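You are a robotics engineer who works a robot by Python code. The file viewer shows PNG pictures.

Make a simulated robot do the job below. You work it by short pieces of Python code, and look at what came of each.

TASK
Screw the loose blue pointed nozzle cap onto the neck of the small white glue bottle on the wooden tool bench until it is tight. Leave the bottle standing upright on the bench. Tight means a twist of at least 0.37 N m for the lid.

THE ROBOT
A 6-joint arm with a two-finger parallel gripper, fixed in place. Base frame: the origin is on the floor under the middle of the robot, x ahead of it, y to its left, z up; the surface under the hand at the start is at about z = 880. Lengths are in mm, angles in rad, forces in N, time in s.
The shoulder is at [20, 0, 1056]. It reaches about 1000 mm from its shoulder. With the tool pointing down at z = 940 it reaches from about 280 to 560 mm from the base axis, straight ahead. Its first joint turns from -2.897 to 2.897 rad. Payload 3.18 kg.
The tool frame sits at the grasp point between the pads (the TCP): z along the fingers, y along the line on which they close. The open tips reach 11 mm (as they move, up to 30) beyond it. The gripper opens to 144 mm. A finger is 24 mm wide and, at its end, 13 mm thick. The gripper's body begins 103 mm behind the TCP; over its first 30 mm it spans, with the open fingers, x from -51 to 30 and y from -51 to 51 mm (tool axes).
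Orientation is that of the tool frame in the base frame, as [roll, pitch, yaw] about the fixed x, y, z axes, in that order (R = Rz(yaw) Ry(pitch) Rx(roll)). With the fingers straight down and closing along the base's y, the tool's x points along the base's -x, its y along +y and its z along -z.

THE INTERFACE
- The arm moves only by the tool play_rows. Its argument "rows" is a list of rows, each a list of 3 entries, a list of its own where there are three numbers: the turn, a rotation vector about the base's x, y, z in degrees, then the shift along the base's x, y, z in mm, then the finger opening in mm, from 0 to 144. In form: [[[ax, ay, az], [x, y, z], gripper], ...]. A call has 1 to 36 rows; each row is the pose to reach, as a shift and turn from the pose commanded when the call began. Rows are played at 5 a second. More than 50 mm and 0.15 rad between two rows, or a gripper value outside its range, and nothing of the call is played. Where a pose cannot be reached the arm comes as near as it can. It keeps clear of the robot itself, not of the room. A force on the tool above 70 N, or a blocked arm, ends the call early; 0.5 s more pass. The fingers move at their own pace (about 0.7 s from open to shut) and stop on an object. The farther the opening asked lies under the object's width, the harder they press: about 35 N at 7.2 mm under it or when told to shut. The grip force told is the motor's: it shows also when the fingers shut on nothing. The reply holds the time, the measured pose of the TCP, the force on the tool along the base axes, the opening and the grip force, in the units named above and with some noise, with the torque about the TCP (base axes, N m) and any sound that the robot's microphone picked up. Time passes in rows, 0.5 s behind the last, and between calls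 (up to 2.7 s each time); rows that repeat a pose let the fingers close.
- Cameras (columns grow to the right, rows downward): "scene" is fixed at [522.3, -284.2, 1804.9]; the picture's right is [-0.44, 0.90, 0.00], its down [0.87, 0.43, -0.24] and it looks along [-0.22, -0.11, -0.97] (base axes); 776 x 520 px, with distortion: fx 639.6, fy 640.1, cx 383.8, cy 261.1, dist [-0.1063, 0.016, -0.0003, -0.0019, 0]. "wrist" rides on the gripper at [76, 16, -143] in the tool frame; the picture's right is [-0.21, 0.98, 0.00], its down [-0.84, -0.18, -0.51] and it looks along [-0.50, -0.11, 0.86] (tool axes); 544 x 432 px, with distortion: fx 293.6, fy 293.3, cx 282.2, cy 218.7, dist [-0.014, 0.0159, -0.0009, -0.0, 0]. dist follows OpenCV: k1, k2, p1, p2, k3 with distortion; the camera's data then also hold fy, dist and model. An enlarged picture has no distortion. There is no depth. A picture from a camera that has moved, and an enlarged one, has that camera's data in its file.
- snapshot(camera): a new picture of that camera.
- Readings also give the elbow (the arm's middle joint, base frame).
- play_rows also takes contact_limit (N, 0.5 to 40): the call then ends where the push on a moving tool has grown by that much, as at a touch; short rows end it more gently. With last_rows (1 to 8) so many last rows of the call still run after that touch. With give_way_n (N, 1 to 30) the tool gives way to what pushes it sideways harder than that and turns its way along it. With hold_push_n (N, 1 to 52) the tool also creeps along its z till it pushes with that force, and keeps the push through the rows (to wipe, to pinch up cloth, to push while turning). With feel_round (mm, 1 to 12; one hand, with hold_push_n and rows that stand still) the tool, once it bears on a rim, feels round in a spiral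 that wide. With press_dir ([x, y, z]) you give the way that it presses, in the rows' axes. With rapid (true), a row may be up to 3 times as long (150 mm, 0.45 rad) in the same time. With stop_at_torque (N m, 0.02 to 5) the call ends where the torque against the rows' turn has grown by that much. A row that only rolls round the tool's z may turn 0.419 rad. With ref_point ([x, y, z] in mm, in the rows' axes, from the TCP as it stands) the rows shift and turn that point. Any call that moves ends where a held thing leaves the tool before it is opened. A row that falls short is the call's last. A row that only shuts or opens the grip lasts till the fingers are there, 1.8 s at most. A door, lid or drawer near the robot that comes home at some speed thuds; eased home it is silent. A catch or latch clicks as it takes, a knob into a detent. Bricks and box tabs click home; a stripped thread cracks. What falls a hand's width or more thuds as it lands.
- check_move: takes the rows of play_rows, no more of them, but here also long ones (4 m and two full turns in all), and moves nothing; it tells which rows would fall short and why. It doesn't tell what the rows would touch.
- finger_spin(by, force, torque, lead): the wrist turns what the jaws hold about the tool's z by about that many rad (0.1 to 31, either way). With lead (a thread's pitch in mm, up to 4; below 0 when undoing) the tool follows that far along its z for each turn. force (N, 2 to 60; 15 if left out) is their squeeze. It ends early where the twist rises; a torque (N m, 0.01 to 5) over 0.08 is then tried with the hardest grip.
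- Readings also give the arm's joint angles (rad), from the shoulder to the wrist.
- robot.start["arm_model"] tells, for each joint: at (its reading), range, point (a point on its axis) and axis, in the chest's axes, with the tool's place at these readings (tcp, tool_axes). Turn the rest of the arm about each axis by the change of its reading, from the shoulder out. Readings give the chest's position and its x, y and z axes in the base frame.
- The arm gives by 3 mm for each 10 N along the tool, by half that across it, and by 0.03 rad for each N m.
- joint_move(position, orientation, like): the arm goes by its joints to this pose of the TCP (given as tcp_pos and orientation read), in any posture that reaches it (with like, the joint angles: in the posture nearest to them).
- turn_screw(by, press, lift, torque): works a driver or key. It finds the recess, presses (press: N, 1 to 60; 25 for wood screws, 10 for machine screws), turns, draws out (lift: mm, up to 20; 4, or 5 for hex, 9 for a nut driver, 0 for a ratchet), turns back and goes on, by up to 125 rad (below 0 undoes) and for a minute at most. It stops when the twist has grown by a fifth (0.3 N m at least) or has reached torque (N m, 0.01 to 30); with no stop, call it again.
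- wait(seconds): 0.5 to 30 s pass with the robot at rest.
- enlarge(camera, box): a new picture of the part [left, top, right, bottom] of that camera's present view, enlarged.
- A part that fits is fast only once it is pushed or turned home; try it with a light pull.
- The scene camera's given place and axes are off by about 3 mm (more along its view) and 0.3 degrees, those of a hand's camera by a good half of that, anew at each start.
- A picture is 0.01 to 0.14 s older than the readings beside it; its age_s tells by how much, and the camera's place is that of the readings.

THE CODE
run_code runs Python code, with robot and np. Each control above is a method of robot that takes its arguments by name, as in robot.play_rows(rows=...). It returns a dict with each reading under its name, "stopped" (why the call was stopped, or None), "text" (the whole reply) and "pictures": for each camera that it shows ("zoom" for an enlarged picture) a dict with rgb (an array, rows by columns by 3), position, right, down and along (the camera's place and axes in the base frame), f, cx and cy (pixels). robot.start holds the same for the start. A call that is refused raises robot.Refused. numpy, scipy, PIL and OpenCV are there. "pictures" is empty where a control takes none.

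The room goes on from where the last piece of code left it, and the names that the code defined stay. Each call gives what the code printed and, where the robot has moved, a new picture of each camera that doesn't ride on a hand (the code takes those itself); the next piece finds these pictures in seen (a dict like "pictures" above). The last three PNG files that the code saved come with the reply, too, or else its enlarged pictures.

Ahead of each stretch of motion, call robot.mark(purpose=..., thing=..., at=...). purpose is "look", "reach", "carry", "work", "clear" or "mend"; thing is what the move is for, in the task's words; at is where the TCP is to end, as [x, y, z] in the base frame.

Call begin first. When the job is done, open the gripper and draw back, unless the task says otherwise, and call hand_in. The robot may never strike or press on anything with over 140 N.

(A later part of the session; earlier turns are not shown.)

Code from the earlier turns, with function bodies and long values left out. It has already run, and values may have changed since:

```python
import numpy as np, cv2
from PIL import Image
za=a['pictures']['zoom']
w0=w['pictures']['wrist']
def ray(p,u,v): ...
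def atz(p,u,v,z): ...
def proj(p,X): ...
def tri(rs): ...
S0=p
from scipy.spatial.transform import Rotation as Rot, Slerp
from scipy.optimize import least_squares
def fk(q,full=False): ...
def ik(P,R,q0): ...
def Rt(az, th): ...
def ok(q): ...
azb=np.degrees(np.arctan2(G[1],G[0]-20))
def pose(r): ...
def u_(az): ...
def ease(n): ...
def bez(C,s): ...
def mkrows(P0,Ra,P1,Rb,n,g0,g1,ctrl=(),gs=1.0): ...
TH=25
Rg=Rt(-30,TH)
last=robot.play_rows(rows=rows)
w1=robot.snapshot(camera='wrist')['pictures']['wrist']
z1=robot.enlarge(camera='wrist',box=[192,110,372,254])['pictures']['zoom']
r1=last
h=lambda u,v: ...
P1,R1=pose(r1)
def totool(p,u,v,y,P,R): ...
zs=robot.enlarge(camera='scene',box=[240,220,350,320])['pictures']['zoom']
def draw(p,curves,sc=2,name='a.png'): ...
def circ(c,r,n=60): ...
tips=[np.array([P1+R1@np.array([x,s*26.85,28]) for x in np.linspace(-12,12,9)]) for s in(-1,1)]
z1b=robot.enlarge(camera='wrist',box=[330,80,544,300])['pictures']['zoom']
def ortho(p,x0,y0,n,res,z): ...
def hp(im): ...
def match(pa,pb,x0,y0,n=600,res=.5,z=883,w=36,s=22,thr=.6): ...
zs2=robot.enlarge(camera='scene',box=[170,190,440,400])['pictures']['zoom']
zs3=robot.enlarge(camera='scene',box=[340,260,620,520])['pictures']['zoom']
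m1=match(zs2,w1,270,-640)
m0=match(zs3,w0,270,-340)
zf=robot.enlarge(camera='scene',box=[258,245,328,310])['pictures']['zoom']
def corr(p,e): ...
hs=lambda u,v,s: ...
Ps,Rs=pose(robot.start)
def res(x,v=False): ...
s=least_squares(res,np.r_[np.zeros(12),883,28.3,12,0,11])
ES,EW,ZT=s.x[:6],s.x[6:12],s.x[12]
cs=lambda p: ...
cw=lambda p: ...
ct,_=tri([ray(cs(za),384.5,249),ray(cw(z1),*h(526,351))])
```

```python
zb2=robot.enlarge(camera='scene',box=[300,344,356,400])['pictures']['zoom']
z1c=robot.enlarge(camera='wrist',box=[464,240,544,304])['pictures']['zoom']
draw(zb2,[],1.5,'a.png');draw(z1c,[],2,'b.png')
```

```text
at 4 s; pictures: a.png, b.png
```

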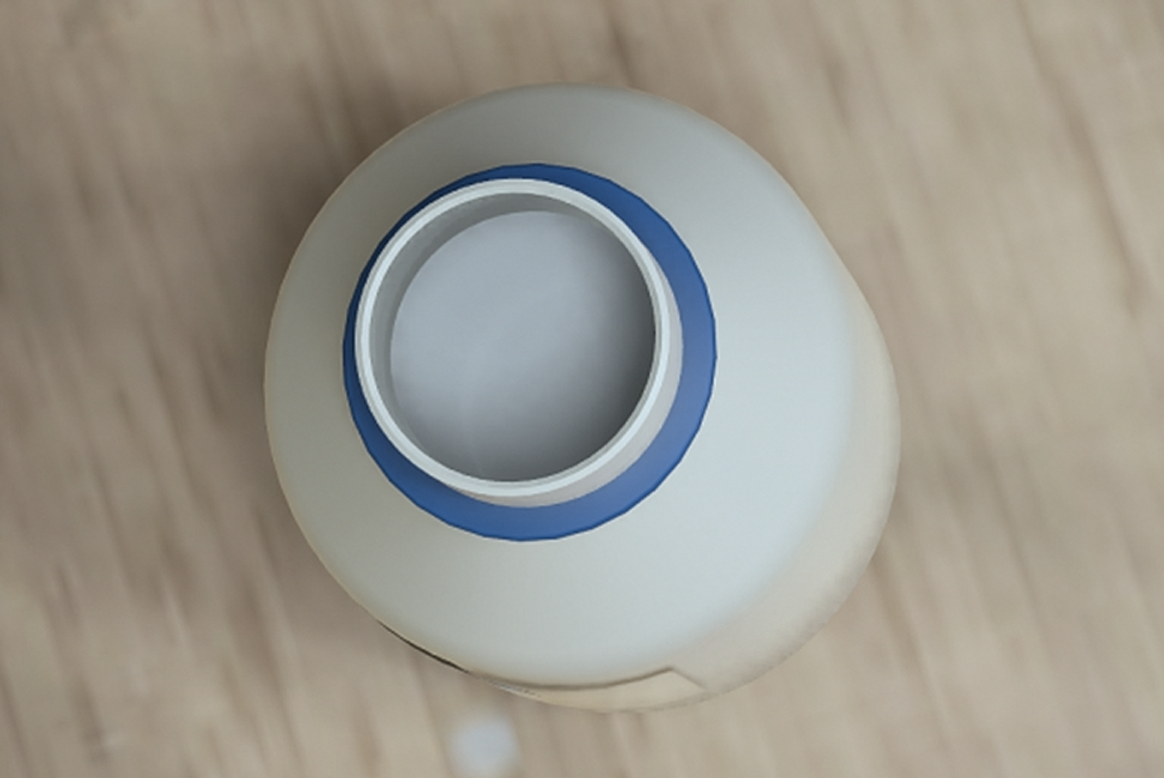

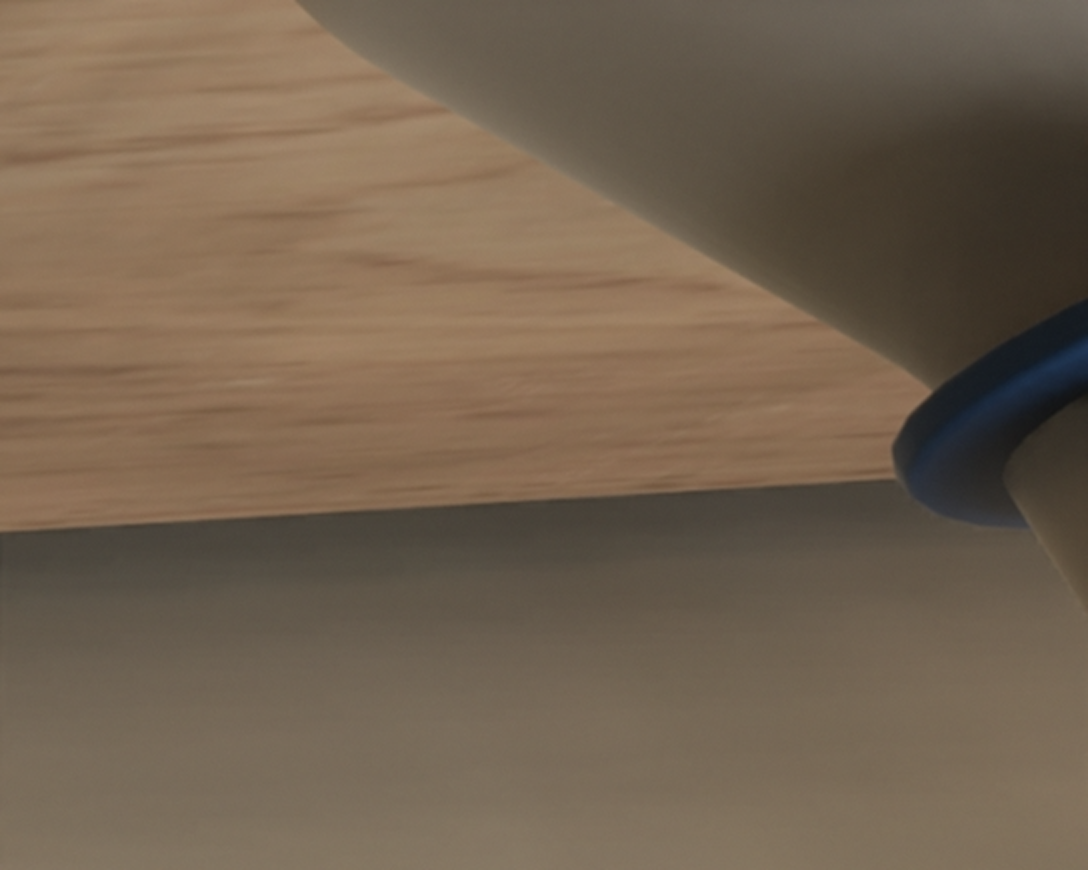

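```python
def cdist(p,c,r,pts,s):
    Q=proj(p,circ(c,r,1440));o=[]
    for uv in pts:
        q=np.array(hs(*uv,s));i=np.argmin(((Q-q)**2).sum(1));t=Q[(i+1)%1440]-Q[i-1];t/=np.linalg.norm(t);d=q-Q[i]
        o.append(t[0]*d[1]-t[1]*d[0])
    return np.array(o)
def rb(x):
    X,Y,zr,rr,zc,rc=x
    return np.r_[cdist(cs(zb2),[X,Y,zr],rr,[(355,337),(669,335),(514,178),(510,496)],1.5),
      cdist(cs(zb2),[X,Y,zc-.5],rc,[(343,355),(717,350),(535,163),(525,541)],1.5),
      cdist(cs(zb2),[X,Y,zc],rr,[(683,350),(530,507)],1.5),
      cdist(cw(z1c),[X,Y,zc],rr,[(1005,472),(1030,435),(1080,400)],2),
      cdist(cw(z1c),[X,Y,zc-.3],rc,[(912,495),(960,520)],2),
      cdist(cw(z1b),[X,Y,zr],rr,[(1066,868),(1086,856)],2)]
sb=least_squares(rb,[499,-381,1005,14,992,17],diff_step=1e-5);print(sb.x,sb.fun)
B=sb.x
cv=[circ([B[0],B[1],B[2]],B[3]),circ([B[0],B[1],B[4]],B[5]),circ([B[0],B[1],882],28.5),circ([B[0],B[1],960],28.5)]
draw(cs(zb2),cv,1.5,'a.png');draw(cw(z1b),cv,2,'b.png')
```

```text
[ 498.703 -381.714 1008.795   13.902  994.292   17.761] [  0.827   1.968   1.633   1.614  -7.122  -2.663  -5.78   -4.174   3.103
   2.232  12.241  -7.816 -25.992   7.511  17.91    2.643  -2.536]
at 4 s; pictures: a.png, b.png
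```

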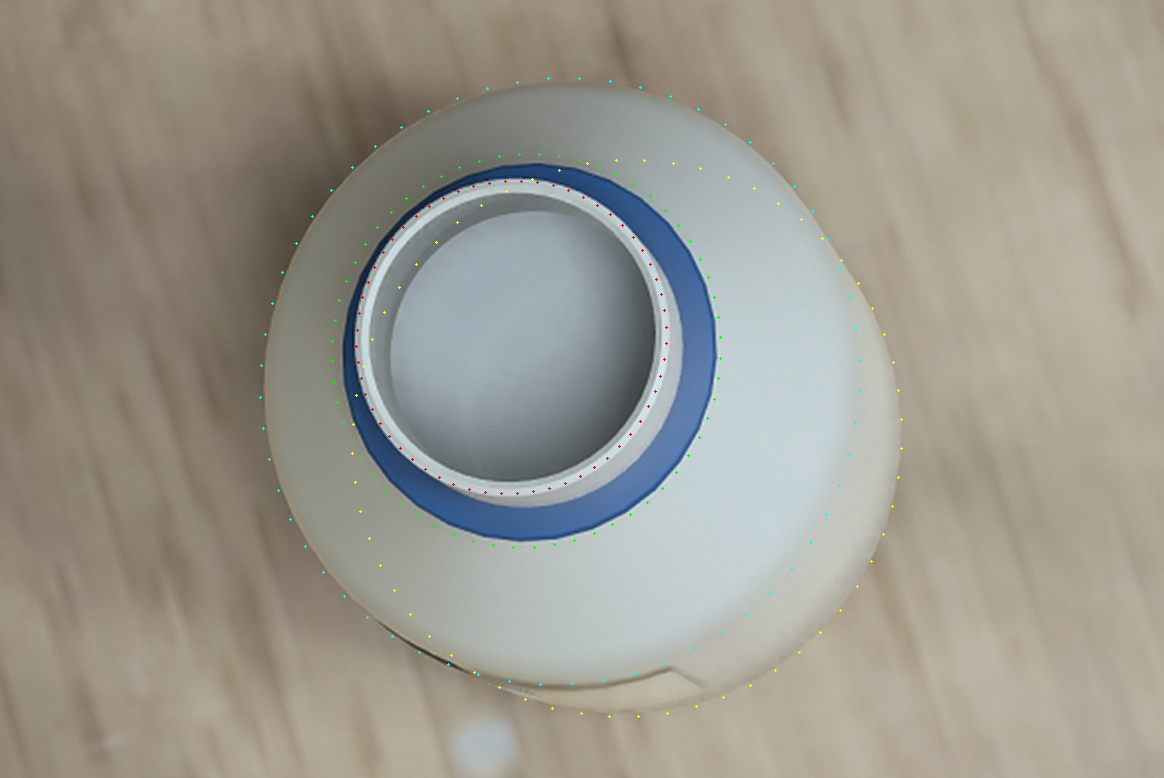

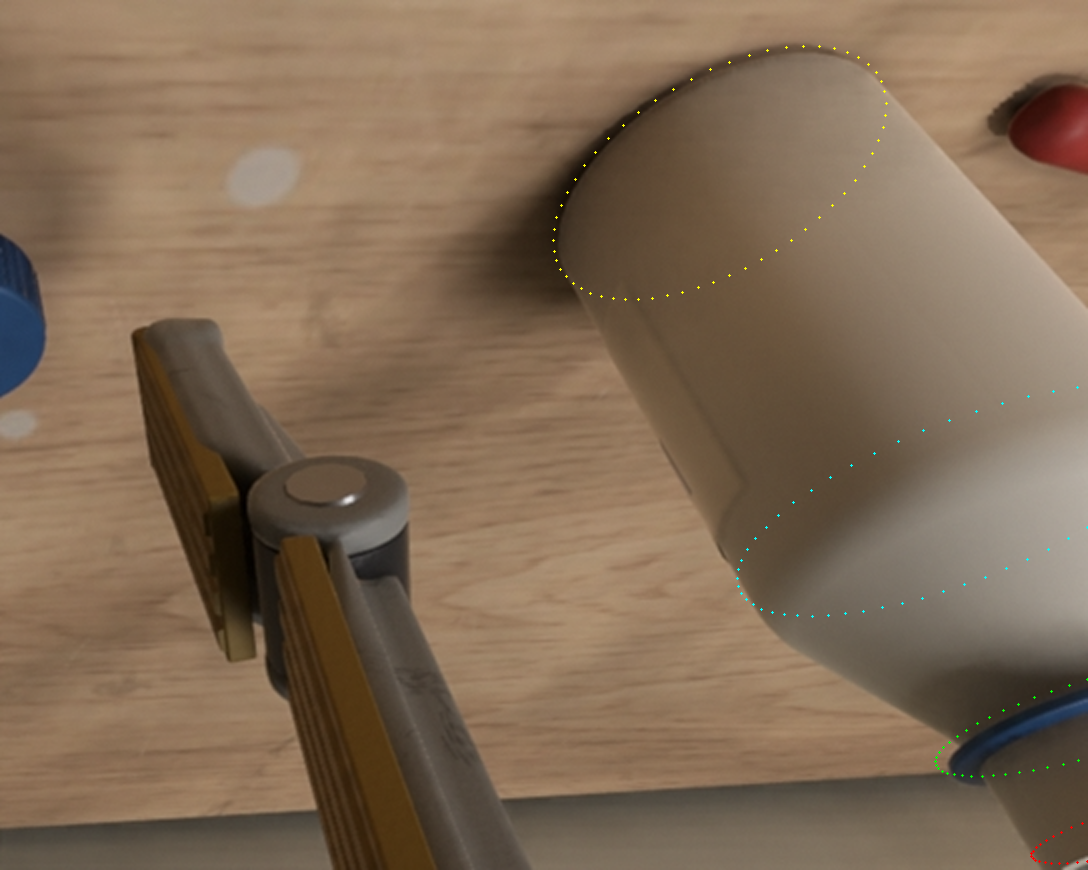

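```python
sb=least_squares(rb,[499,-381.3,1013,14,998,17],diff_step=1e-5);print(sb.x,sb.fun)
B=sb.x
cv=[circ([B[0],B[1],B[2]],B[3]),circ([B[0],B[1],B[4]],B[5]),circ([B[0],B[1],883],28.2),circ([B[0],B[1],965],28.2)]
draw(cs(zb2),cv,1.5,'a.png');draw(cw(z1b),cv,2,'b.png')
```

```text
[ 498.763 -381.228 1012.37    14.072  996.908   17.094] [-0.437 -0.242 -0.233 -0.032 -1.492  0.626 -0.862 -0.102  0.351  0.101
  1.435 -0.646 -2.064  1.944 -2.01  -0.551  0.463]
at 4 s; pictures: a.png, b.png
```

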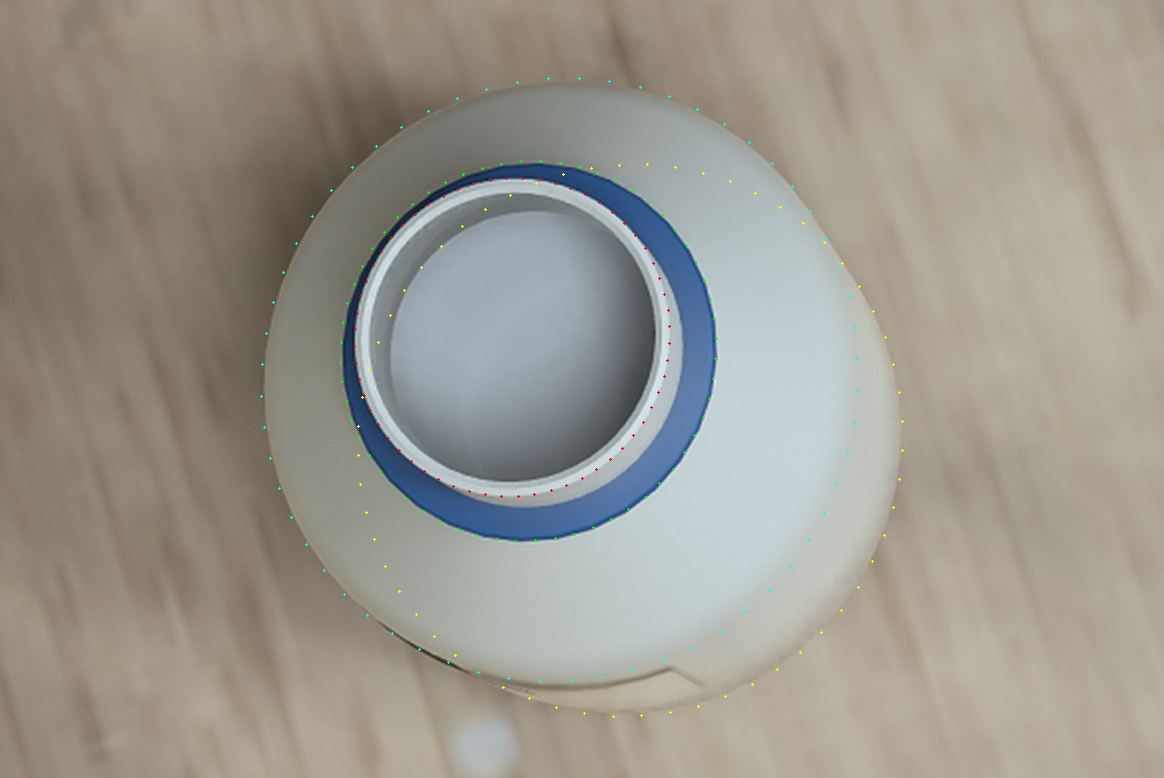

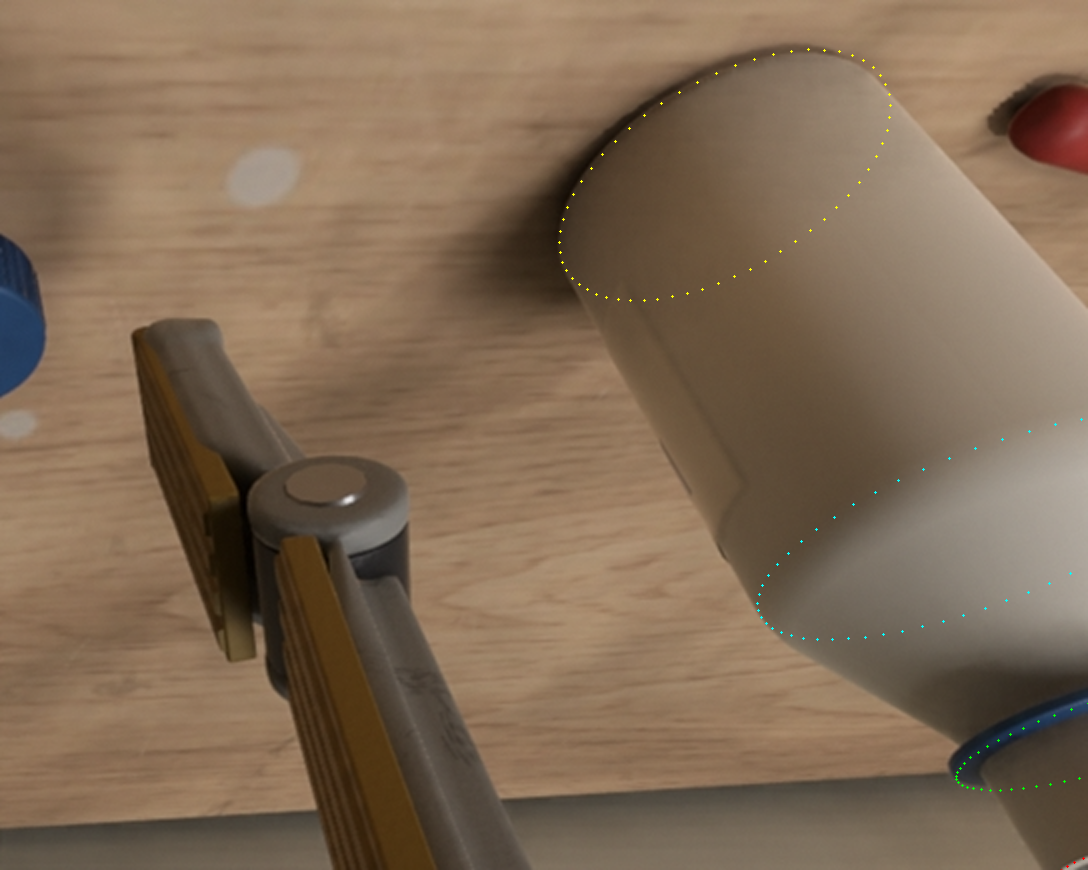

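```python
cap=np.array([416.75,-501.75,880.])
Pg=cap-6.0*u_(-30)+[0,0,33.8]
P0,Ra=pose(last)
rows=mkrows(P0,Rg,Pg,Rg,7,54,46)
rows+=[[rows[-1][0],rows[-1][1],46],[rows[-1][0],rows[-1][1],20]]
print(robot.check_move(rows=rows)['text'])
robot.mark(purpose='reach',thing='blue nozzle cap',at=Pg.tolist())
last=robot.play_rows(rows=rows);print(Pg,last['text'])
r2=last
z2=robot.enlarge(camera='wrist',box=[192,120,372,264])['pictures']['zoom']
draw(cw(z2),[circ(ct,16.6),circ([*ct[:2],880],16.8)],2,'a.png')
```

```text
every row is in reach
[ 411.554 -498.75   913.8  ] time: 6.6
tcp_pos: [410.5, -498.3, 914.8]
orientation: [3.142, 0.432, 2.623]
wrist_force: [-0.4, -0.7, -0.2]
mean force: [-0.26, 0.1, 0.13]
moment: [-0.02, -0.01, -0.01]
gripper_width: 33.3
grip_force: 34.7
joint angles: [0.984, 0.614, 0.0, 1.7, 0.424, 0.469, -0.808]
elbow: [163.6, -217.7, 1356.7]
joints allow a turn about the tool's z of: [3.84, -2.094]
chest position: [0.3, -0.3, 1056.0]
chest axes: [[1.0, 0.0, 0.0], [0.0, 1.0, 0.0], [0.0, 0.0, 1.0]]
at 7 s; pictures: scene, a.png
```

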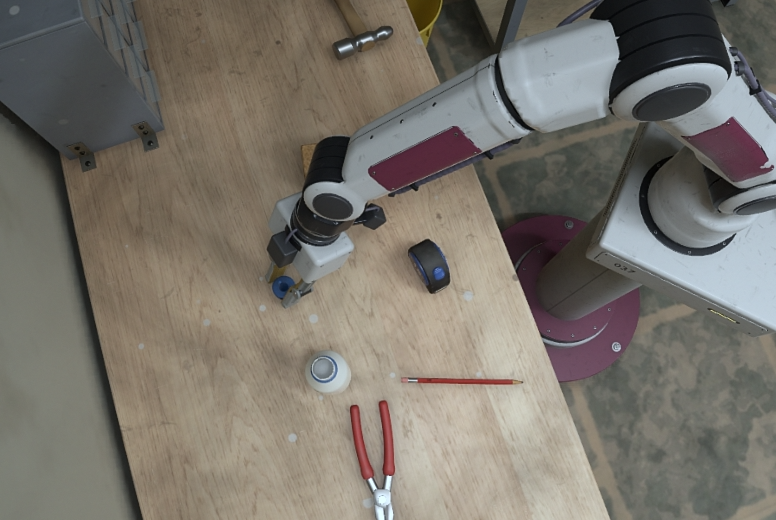

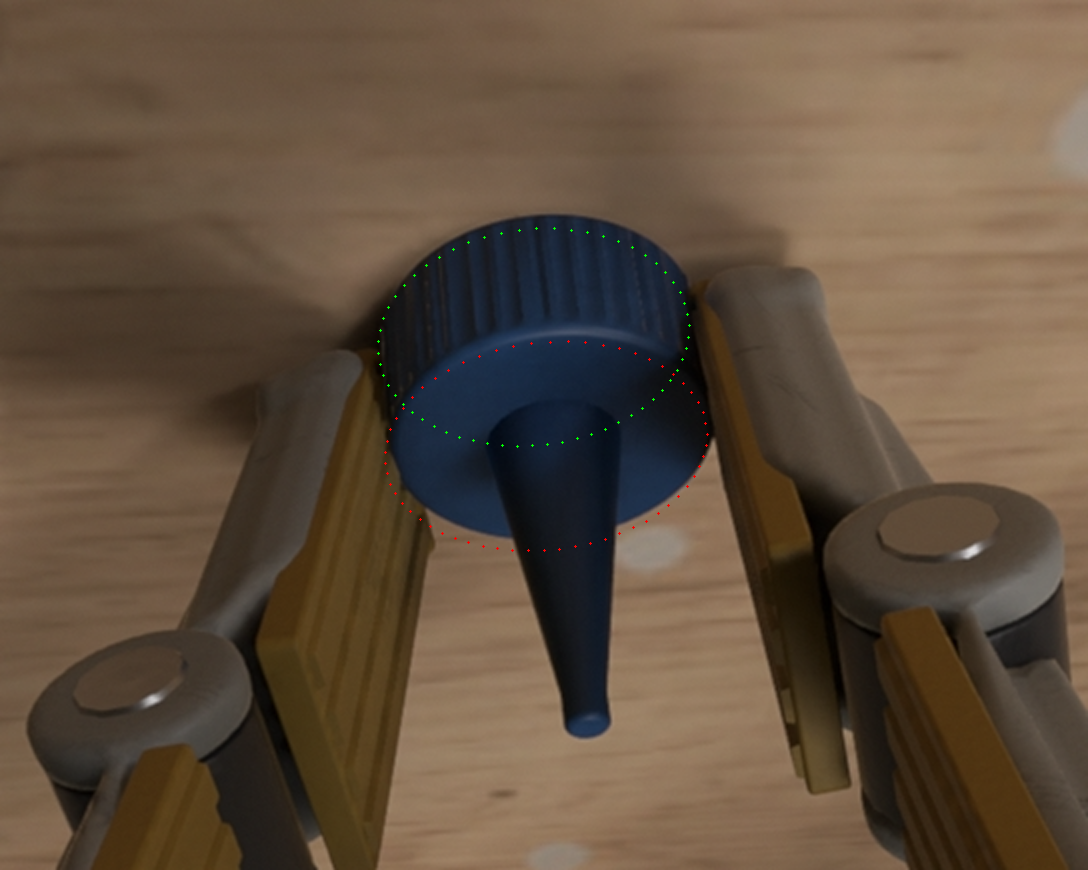

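```python
for i in range(4):
    r=robot.snapshot(camera='wrist');p_=r['pictures']['wrist'];print(r.keys() if i==0 else '',p_['position'],p_['along'])
print(atz(cw(z1),*h(490,705),880),atz(cw(z2),*h(502,794),880))
print(atz(cw(z1),*h(540,770),880),atz(cw(z2),*h(557,857),880))
zf2=robot.enlarge(camera='scene',box=[258,245,328,310])['pictures']['zoom']
P2,R2=pose(r2)
tips=[np.array([P2+R2@np.array([x,s*16.9,29.4]) for x in np.linspace(-12,12,9)]) for s in(-1,1)]
draw(cs(zf2),[circ(ct,16.6),circ([*ct[:2],929.4],2.2,12)]+tips,1.5,'b.png')
draw(cw(z2),[circ(ct,16.6),circ([*ct[:2],929.4],2.2,12)]+tips,2,'a.png')
```

```text
dict_keys(['stopped', 'text', 'taken', 'pictures']) [ 306.7 -419.  1012.7] [ 0.652 -0.497 -0.573]
 [ 306.7 -419.  1012.7] [ 0.652 -0.497 -0.573]
 [ 306.7 -419.  1012.7] [ 0.652 -0.497 -0.573]
 [ 306.7 -419.  1012.7] [ 0.652 -0.497 -0.573]
[ 489.372 -573.071  880.   ] [ 488.173 -570.876  880.   ]
[ 512.509 -581.648  880.   ] [ 510.987 -579.273  880.   ]
at 7 s; pictures: b.png, a.png
```

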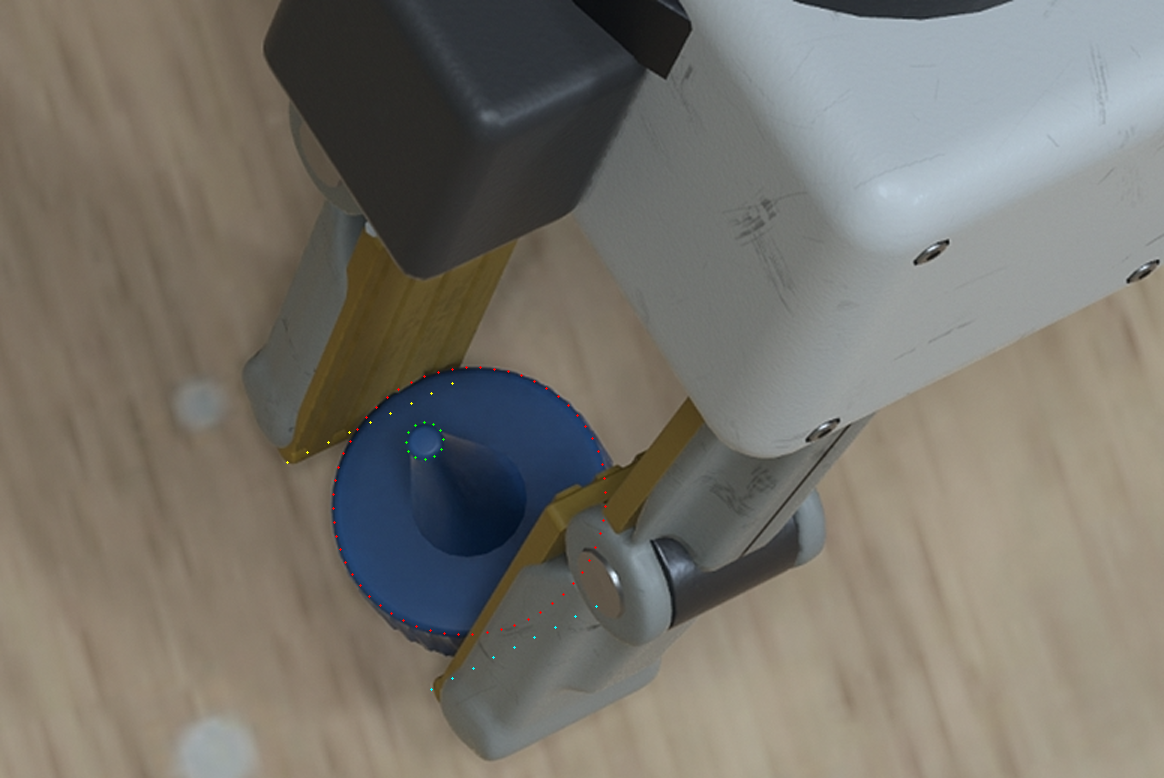

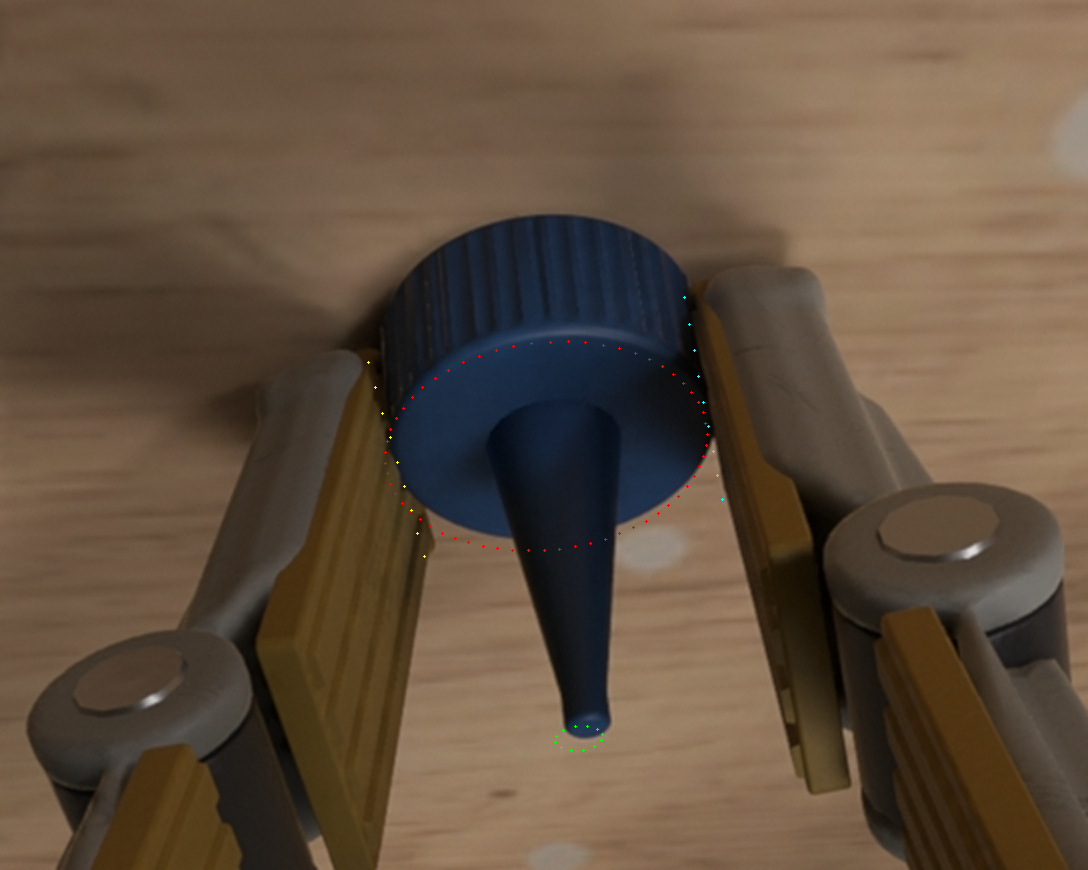

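```python
def rel(p,r):
    P,R=pose(r);C=np.stack([p['right'],p['down'],p['along']],1)
    return R.T@(p['position']-P),Rot.from_matrix(R.T@C).as_euler('xyz',degrees=True)
for p_,r in ((w0,robot.start),(w1,r1),(z1,r1),(z1c,r1),(z2,r2)):print(rel(p_,r),p_['f'],p_['cx'],p_['cy'])
for r in (robot.start,r1,r2):
    P,R=pose(r);Pf,Rf=fk(np.array(r['joint angles']));print(Pf-P,Rot.from_matrix(Rf@R.T).as_rotvec(degrees=True))
w2=robot.snapshot(camera='wrist')['pictures']['wrist']
# gripper body is rigid with the camera: compare its outline between pictures
def edge(p):
    g=cv2.GaussianBlur(cv2.cvtColor(np.ascontiguousarray(p['rgb']),cv2.COLOR_RGB2GRAY).astype(np.float32),(0,0),1);return g
im=np.vstack([cv2.resize(np.ascontiguousarray(p_['rgb'][315:385,340:544]),None,fx=5,fy=5,interpolation=cv2.INTER_CUBIC) for p_ in (w0,w1,w2)])
Image.fromarray(im).save('a.png')
draw(cw(w2),[circ(ct,16.6),circ([*ct[:2],929.4],2.2,12)]+tips,3,'b.png')
```

```text
(array([  74.89 ,   16.229, -142.79 ]), array([-30.541,   0.048, 102.055])) 293.6 282.2 218.7
(array([  74.608,   15.585, -143.167]), array([-30.495,  -0.004, 102.014])) 293.6 282.2 218.7
(array([  74.608,   15.585, -143.167]), array([-30.495,  -0.004, 102.014])) 885.2 272.5 328.2
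(array([  74.608,   15.585, -143.167]), array([-30.495,  -0.004, 102.014])) 1987.4 -1232.4 -145.7
(array([  76.575,   17.366, -143.115]), array([-30.641,  -0.068, 102.146])) 885.2 272.5 298.1
[ 0.688 -0.137 -0.149] [-0.029  0.023 -0.038]
[ 0.725 -0.144 -1.101] [0.099 0.039 0.023]
[ 0.774 -0.746 -0.065] [-0.178 -0.084 -0.177]
at 7 s; pictures: a.png, b.png
```

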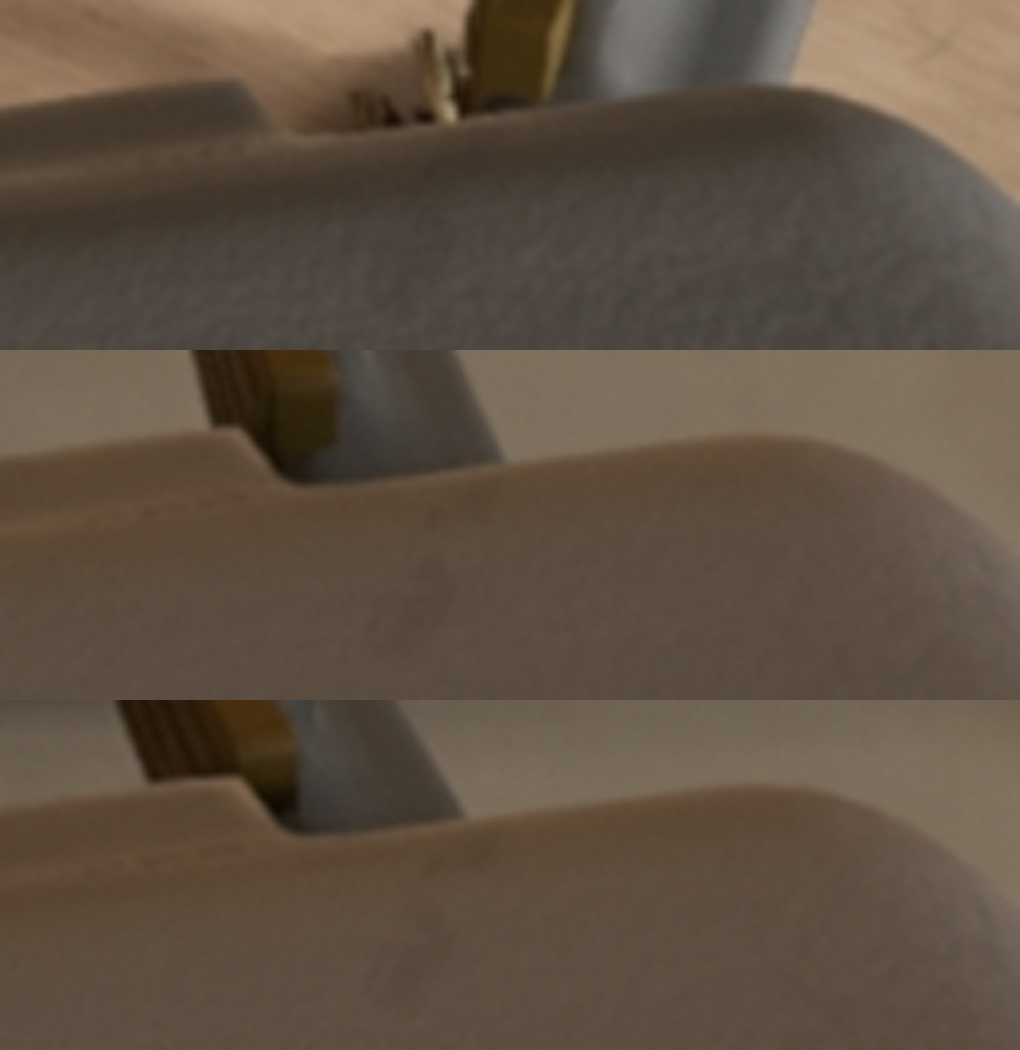

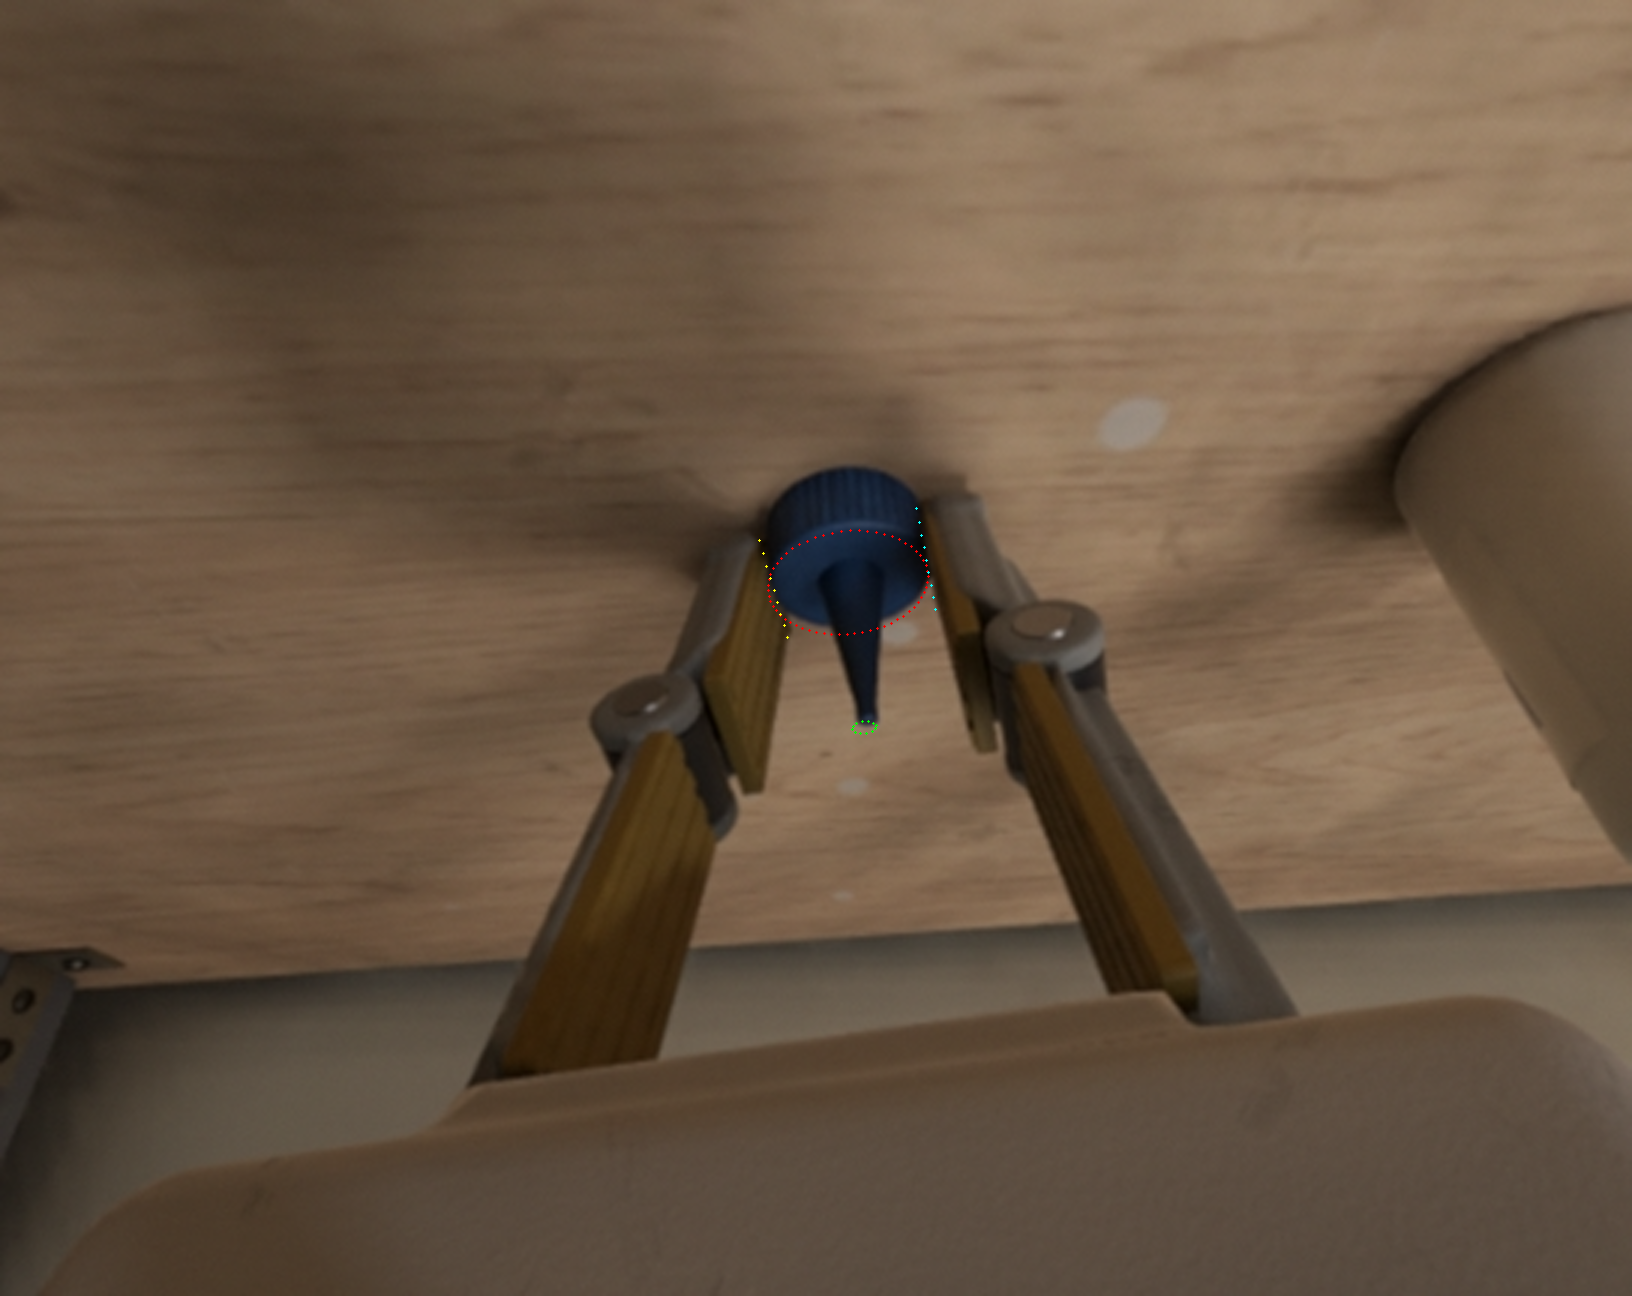

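```python
Rg2=Rot.from_matrix(np.stack([R2,fk(np.array(r2['joint angles']))[1]])).mean().as_matrix()
cb_t=R2.T@(cap-P2);up_t=Rg2.T@[0,0,1];print(cb_t,up_t,Rg.T@[0,0,1])
cb_t[1]=0
BA=np.array([498.8,-381.2,0])
def capto(az,z,c=None):
    R=Rt(az,TH);return (BA if c is None else c)+[0,0,z]-R@cb_t,R
for z in (998,1002,1012,1020,1030,1040):
    o=[]
    for sg in (1,-1):
        q=np.array([0.669,0.38,0,1.734,0,0.591,0])
        for d in range(0,70):
            q,e=ik(*capto(azb+sg*d,z),q)
            if e>.1 or not ok(q):break
        o.append(round(azb+sg*(d-1),1))
    print(z,o)
Pc=np.array([411.75,-498.35,913.5]);Rc=Rg.copy()
AZ0=3
Ph,Rh=capto(AZ0,1021)
rows=mkrows(Pc,Rc,Ph,Rh,16,20,20,ctrl=[Pc+[0,0,110],[425,-470,1075],Ph+[-20,-25,14]])
for r in rows:
    P=Pc+r[1];R=Rot.from_rotvec(r[0],degrees=True).as_matrix()@Rc;c=P+R@cb_t
    q,e=ik(P,R,q if r is not rows[0] else np.array(r2['joint angles']))
    print(c,round(np.linalg.norm((c-BA)[:2]),1),round(q[5],3))
print(robot.check_move(rows=rows)['text'])
```

```text
[ 8.088  0.116 34.592] [-0.42  -0.001 -0.908] [-0.423  0.    -0.906]
998 [np.float64(11.7), np.float64(-88.3)]
1002 [np.float64(10.7), np.float64(-88.3)]
1012 [np.float64(8.7), np.float64(-85.3)]
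1020 [np.float64(6.7), np.float64(-84.3)]
1030 [np.float64(4.7), np.float64(-81.3)]
1040 [np.float64(1.7), np.float64(-79.3)]
[ 418.096 -501.932  883.628] 145.2 0.478
[ 418.304 -501.521  896.99 ] 144.8 0.514
[ 418.981 -500.19   916.356] 143.3 0.566
[ 420.563 -497.205  938.966] 139.9 0.629
[ 423.536 -491.868  962.123] 133.8 0.694
[ 428.314 -483.714  983.497] 124.4 0.755
[ 435.093 -472.676 1001.368] 111.5 0.808
[ 443.735 -459.18  1014.753] 95.5 0.849
[ 453.734 -444.124 1023.428] 77.4 0.877
[ 464.282 -428.736 1027.837] 58.7 0.895
[ 474.424 -414.331 1028.898] 41.1 0.905
[ 483.285 -402.035 1027.761] 26.0 0.911
[ 490.254 -392.554 1025.572] 14.2 0.914
[ 495.095 -386.08  1023.294] 6.1 0.917
[ 497.884 -382.399 1021.622] 1.5 0.918
[ 498.8 -381.2 1021. ] 0.0 0.919
every row is in reach
at 7 s; pictures: scene
```

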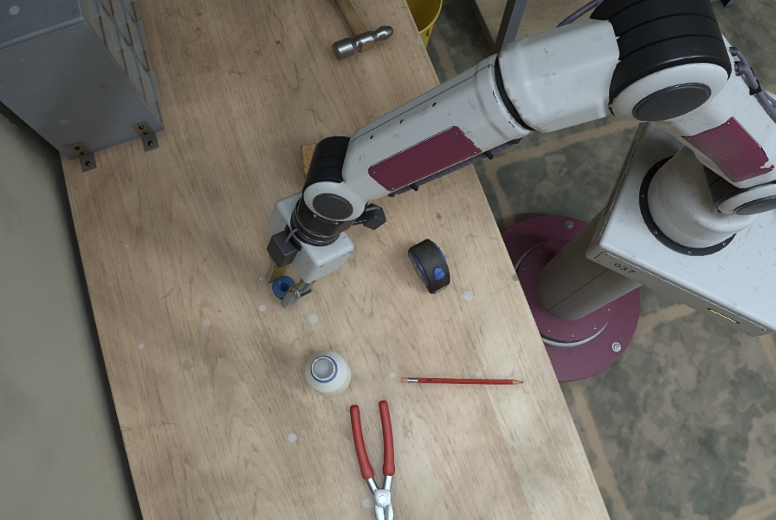

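```python
AZ0=5
Ph,Rh=capto(AZ0,1021)
rows=mkrows(Pc,Rc,Ph,Rh,16,20,20,ctrl=[Pc+[0,0,110],[425,-470,1075],Ph+[-20,-25,14]])
t=robot.check_move(rows=rows)['text'];print(t);assert 'every row' in t
robot.mark(purpose='carry',thing='blue nozzle cap',at=capto(AZ0,1001)[0].tolist())
last=robot.play_rows(rows=rows);print(Ph,last['text']);r3=last
Pc,Rc=Ph,Rh
w3=robot.snapshot(camera='wrist')['pictures']['wrist']
z3=robot.enlarge(camera='wrist',box=[212,100,352,212])['pictures']['zoom']
# camera in the tool frame
def relm(p,r):
    P,R=pose(r);C=np.stack([p['right'],p['down'],p['along']],1)
    return R.T@(p['position']-P),R.T@C
CT,CR=relm(cw(w1),r1)
def onhand(p,P,R):
    q=dict(p);q['position']=P+R@CT;q['right'],q['down'],q['along']=(R@CR).T;return q
P3,R3=pose(r3);c3=P3+R3@cb_t;print(c3)
draw(onhand(z3,P3,R3),[circ(c3,16.8),circ(BA+[0,0,B[2]],B[3]),circ(BA+[0,0,B[4]],B[5]),circ(c3+[0,0,15.3],16.6)],2,'a.png')
draw(w3,[],2,'b.png')
```

```text
every row is in reach
[ 491.539 -381.835 1055.769] time: 10.1
tcp_pos: [492.6, -381.5, 1056.4]
orientation: [3.14, 0.44, -3.057]
wrist_force: [-0.8, -0.3, -0.1]
moment: [-0.02, 0.01, 0.01]
gripper_width: 32.9
grip_force: 34.5
joint angles: [0.829, 0.452, 0.0, 1.522, 0.433, 0.934, -1.131]
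elbow: [158.4, -151.4, 1394.5]
joints allow a turn about the tool's z of: [4.014, -1.745]
chest position: [0.3, -0.3, 1056.0]
chest axes: [[1.0, 0.0, 0.0], [0.0, 1.0, 0.0], [0.0, 0.0, 1.0]]
[ 499.985 -380.818 1021.658]
at 10 s; pictures: scene, a.png, b.png
```

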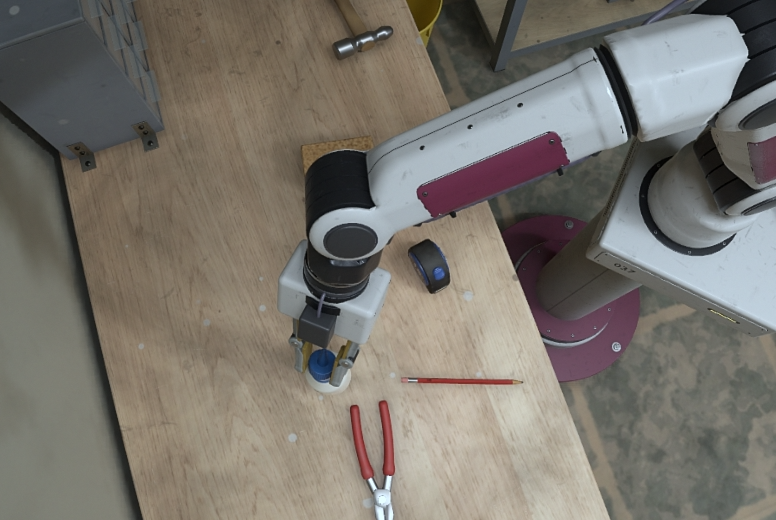

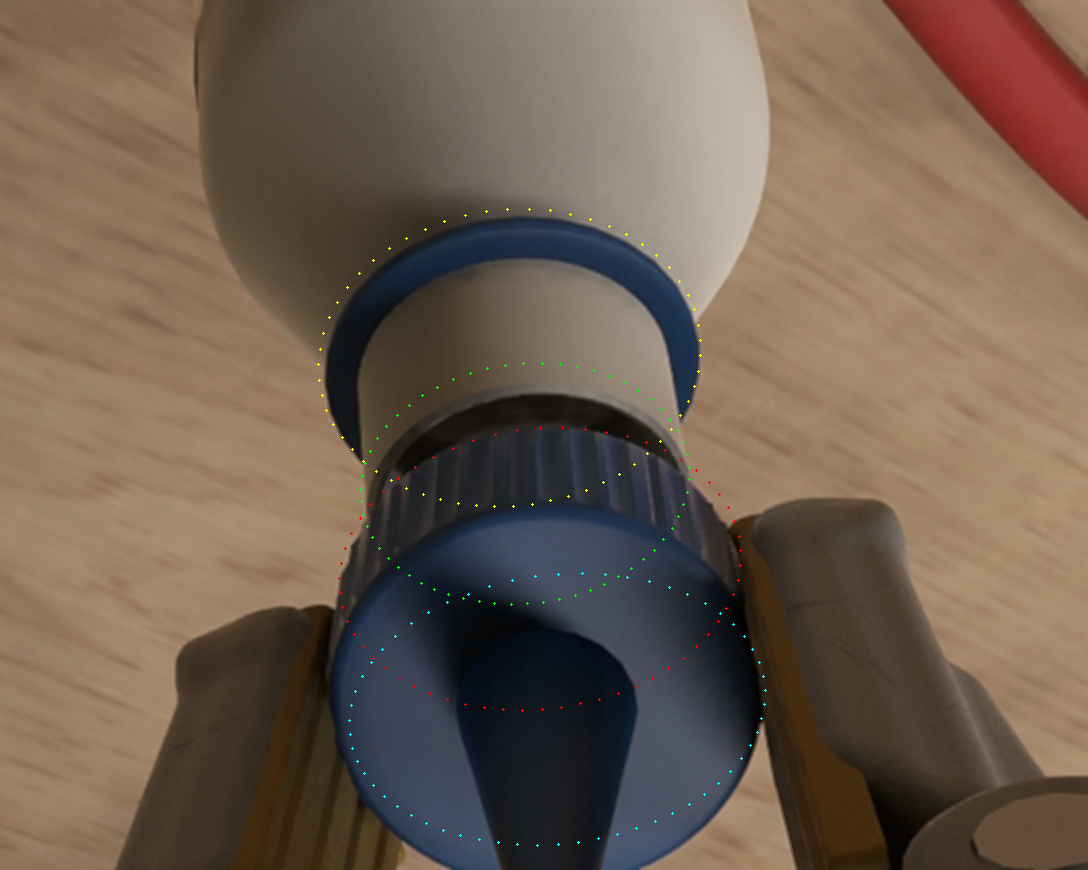

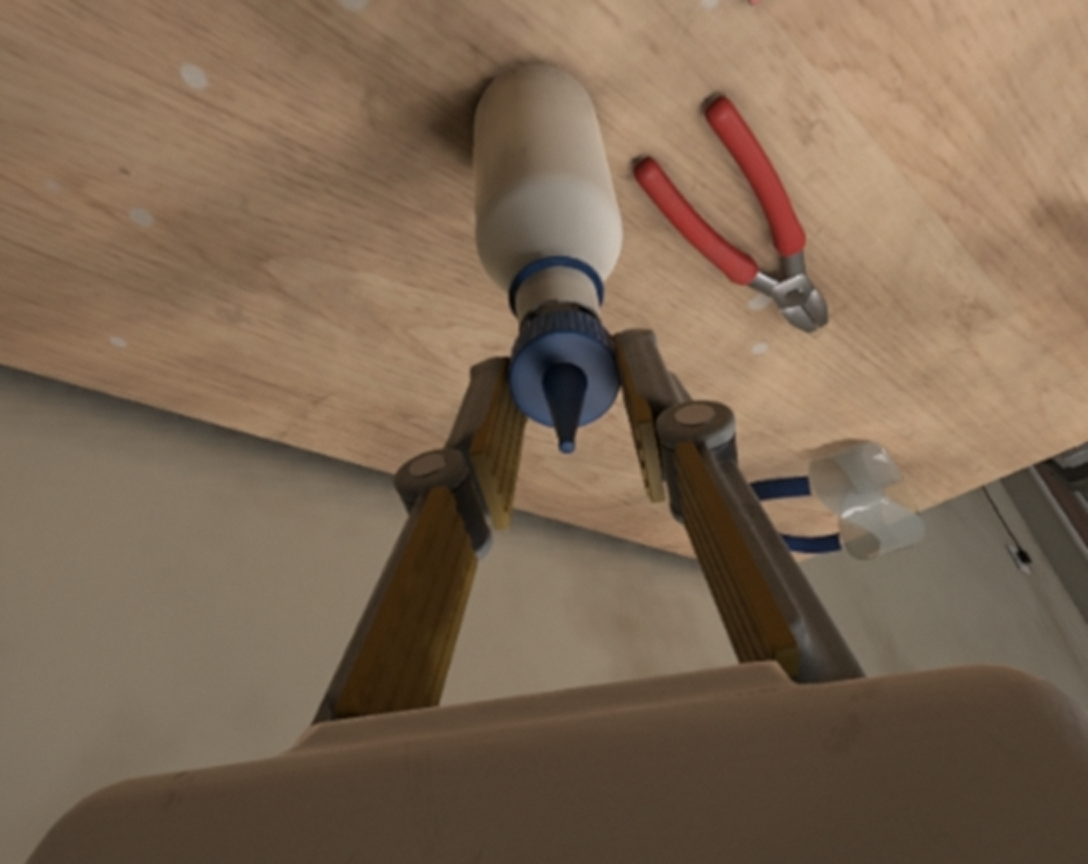

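```python
z3b=robot.enlarge(camera='wrist',box=[212,135,352,247])['pictures']['zoom']
zs3b=robot.enlarge(camera='scene',box=[290,334,356,394])['pictures']['zoom']
draw(z3b,[],2,'a.png');draw(zs3b,[],1.5,'b.png')
```

```text
at 10 s; pictures: a.png, b.png
```

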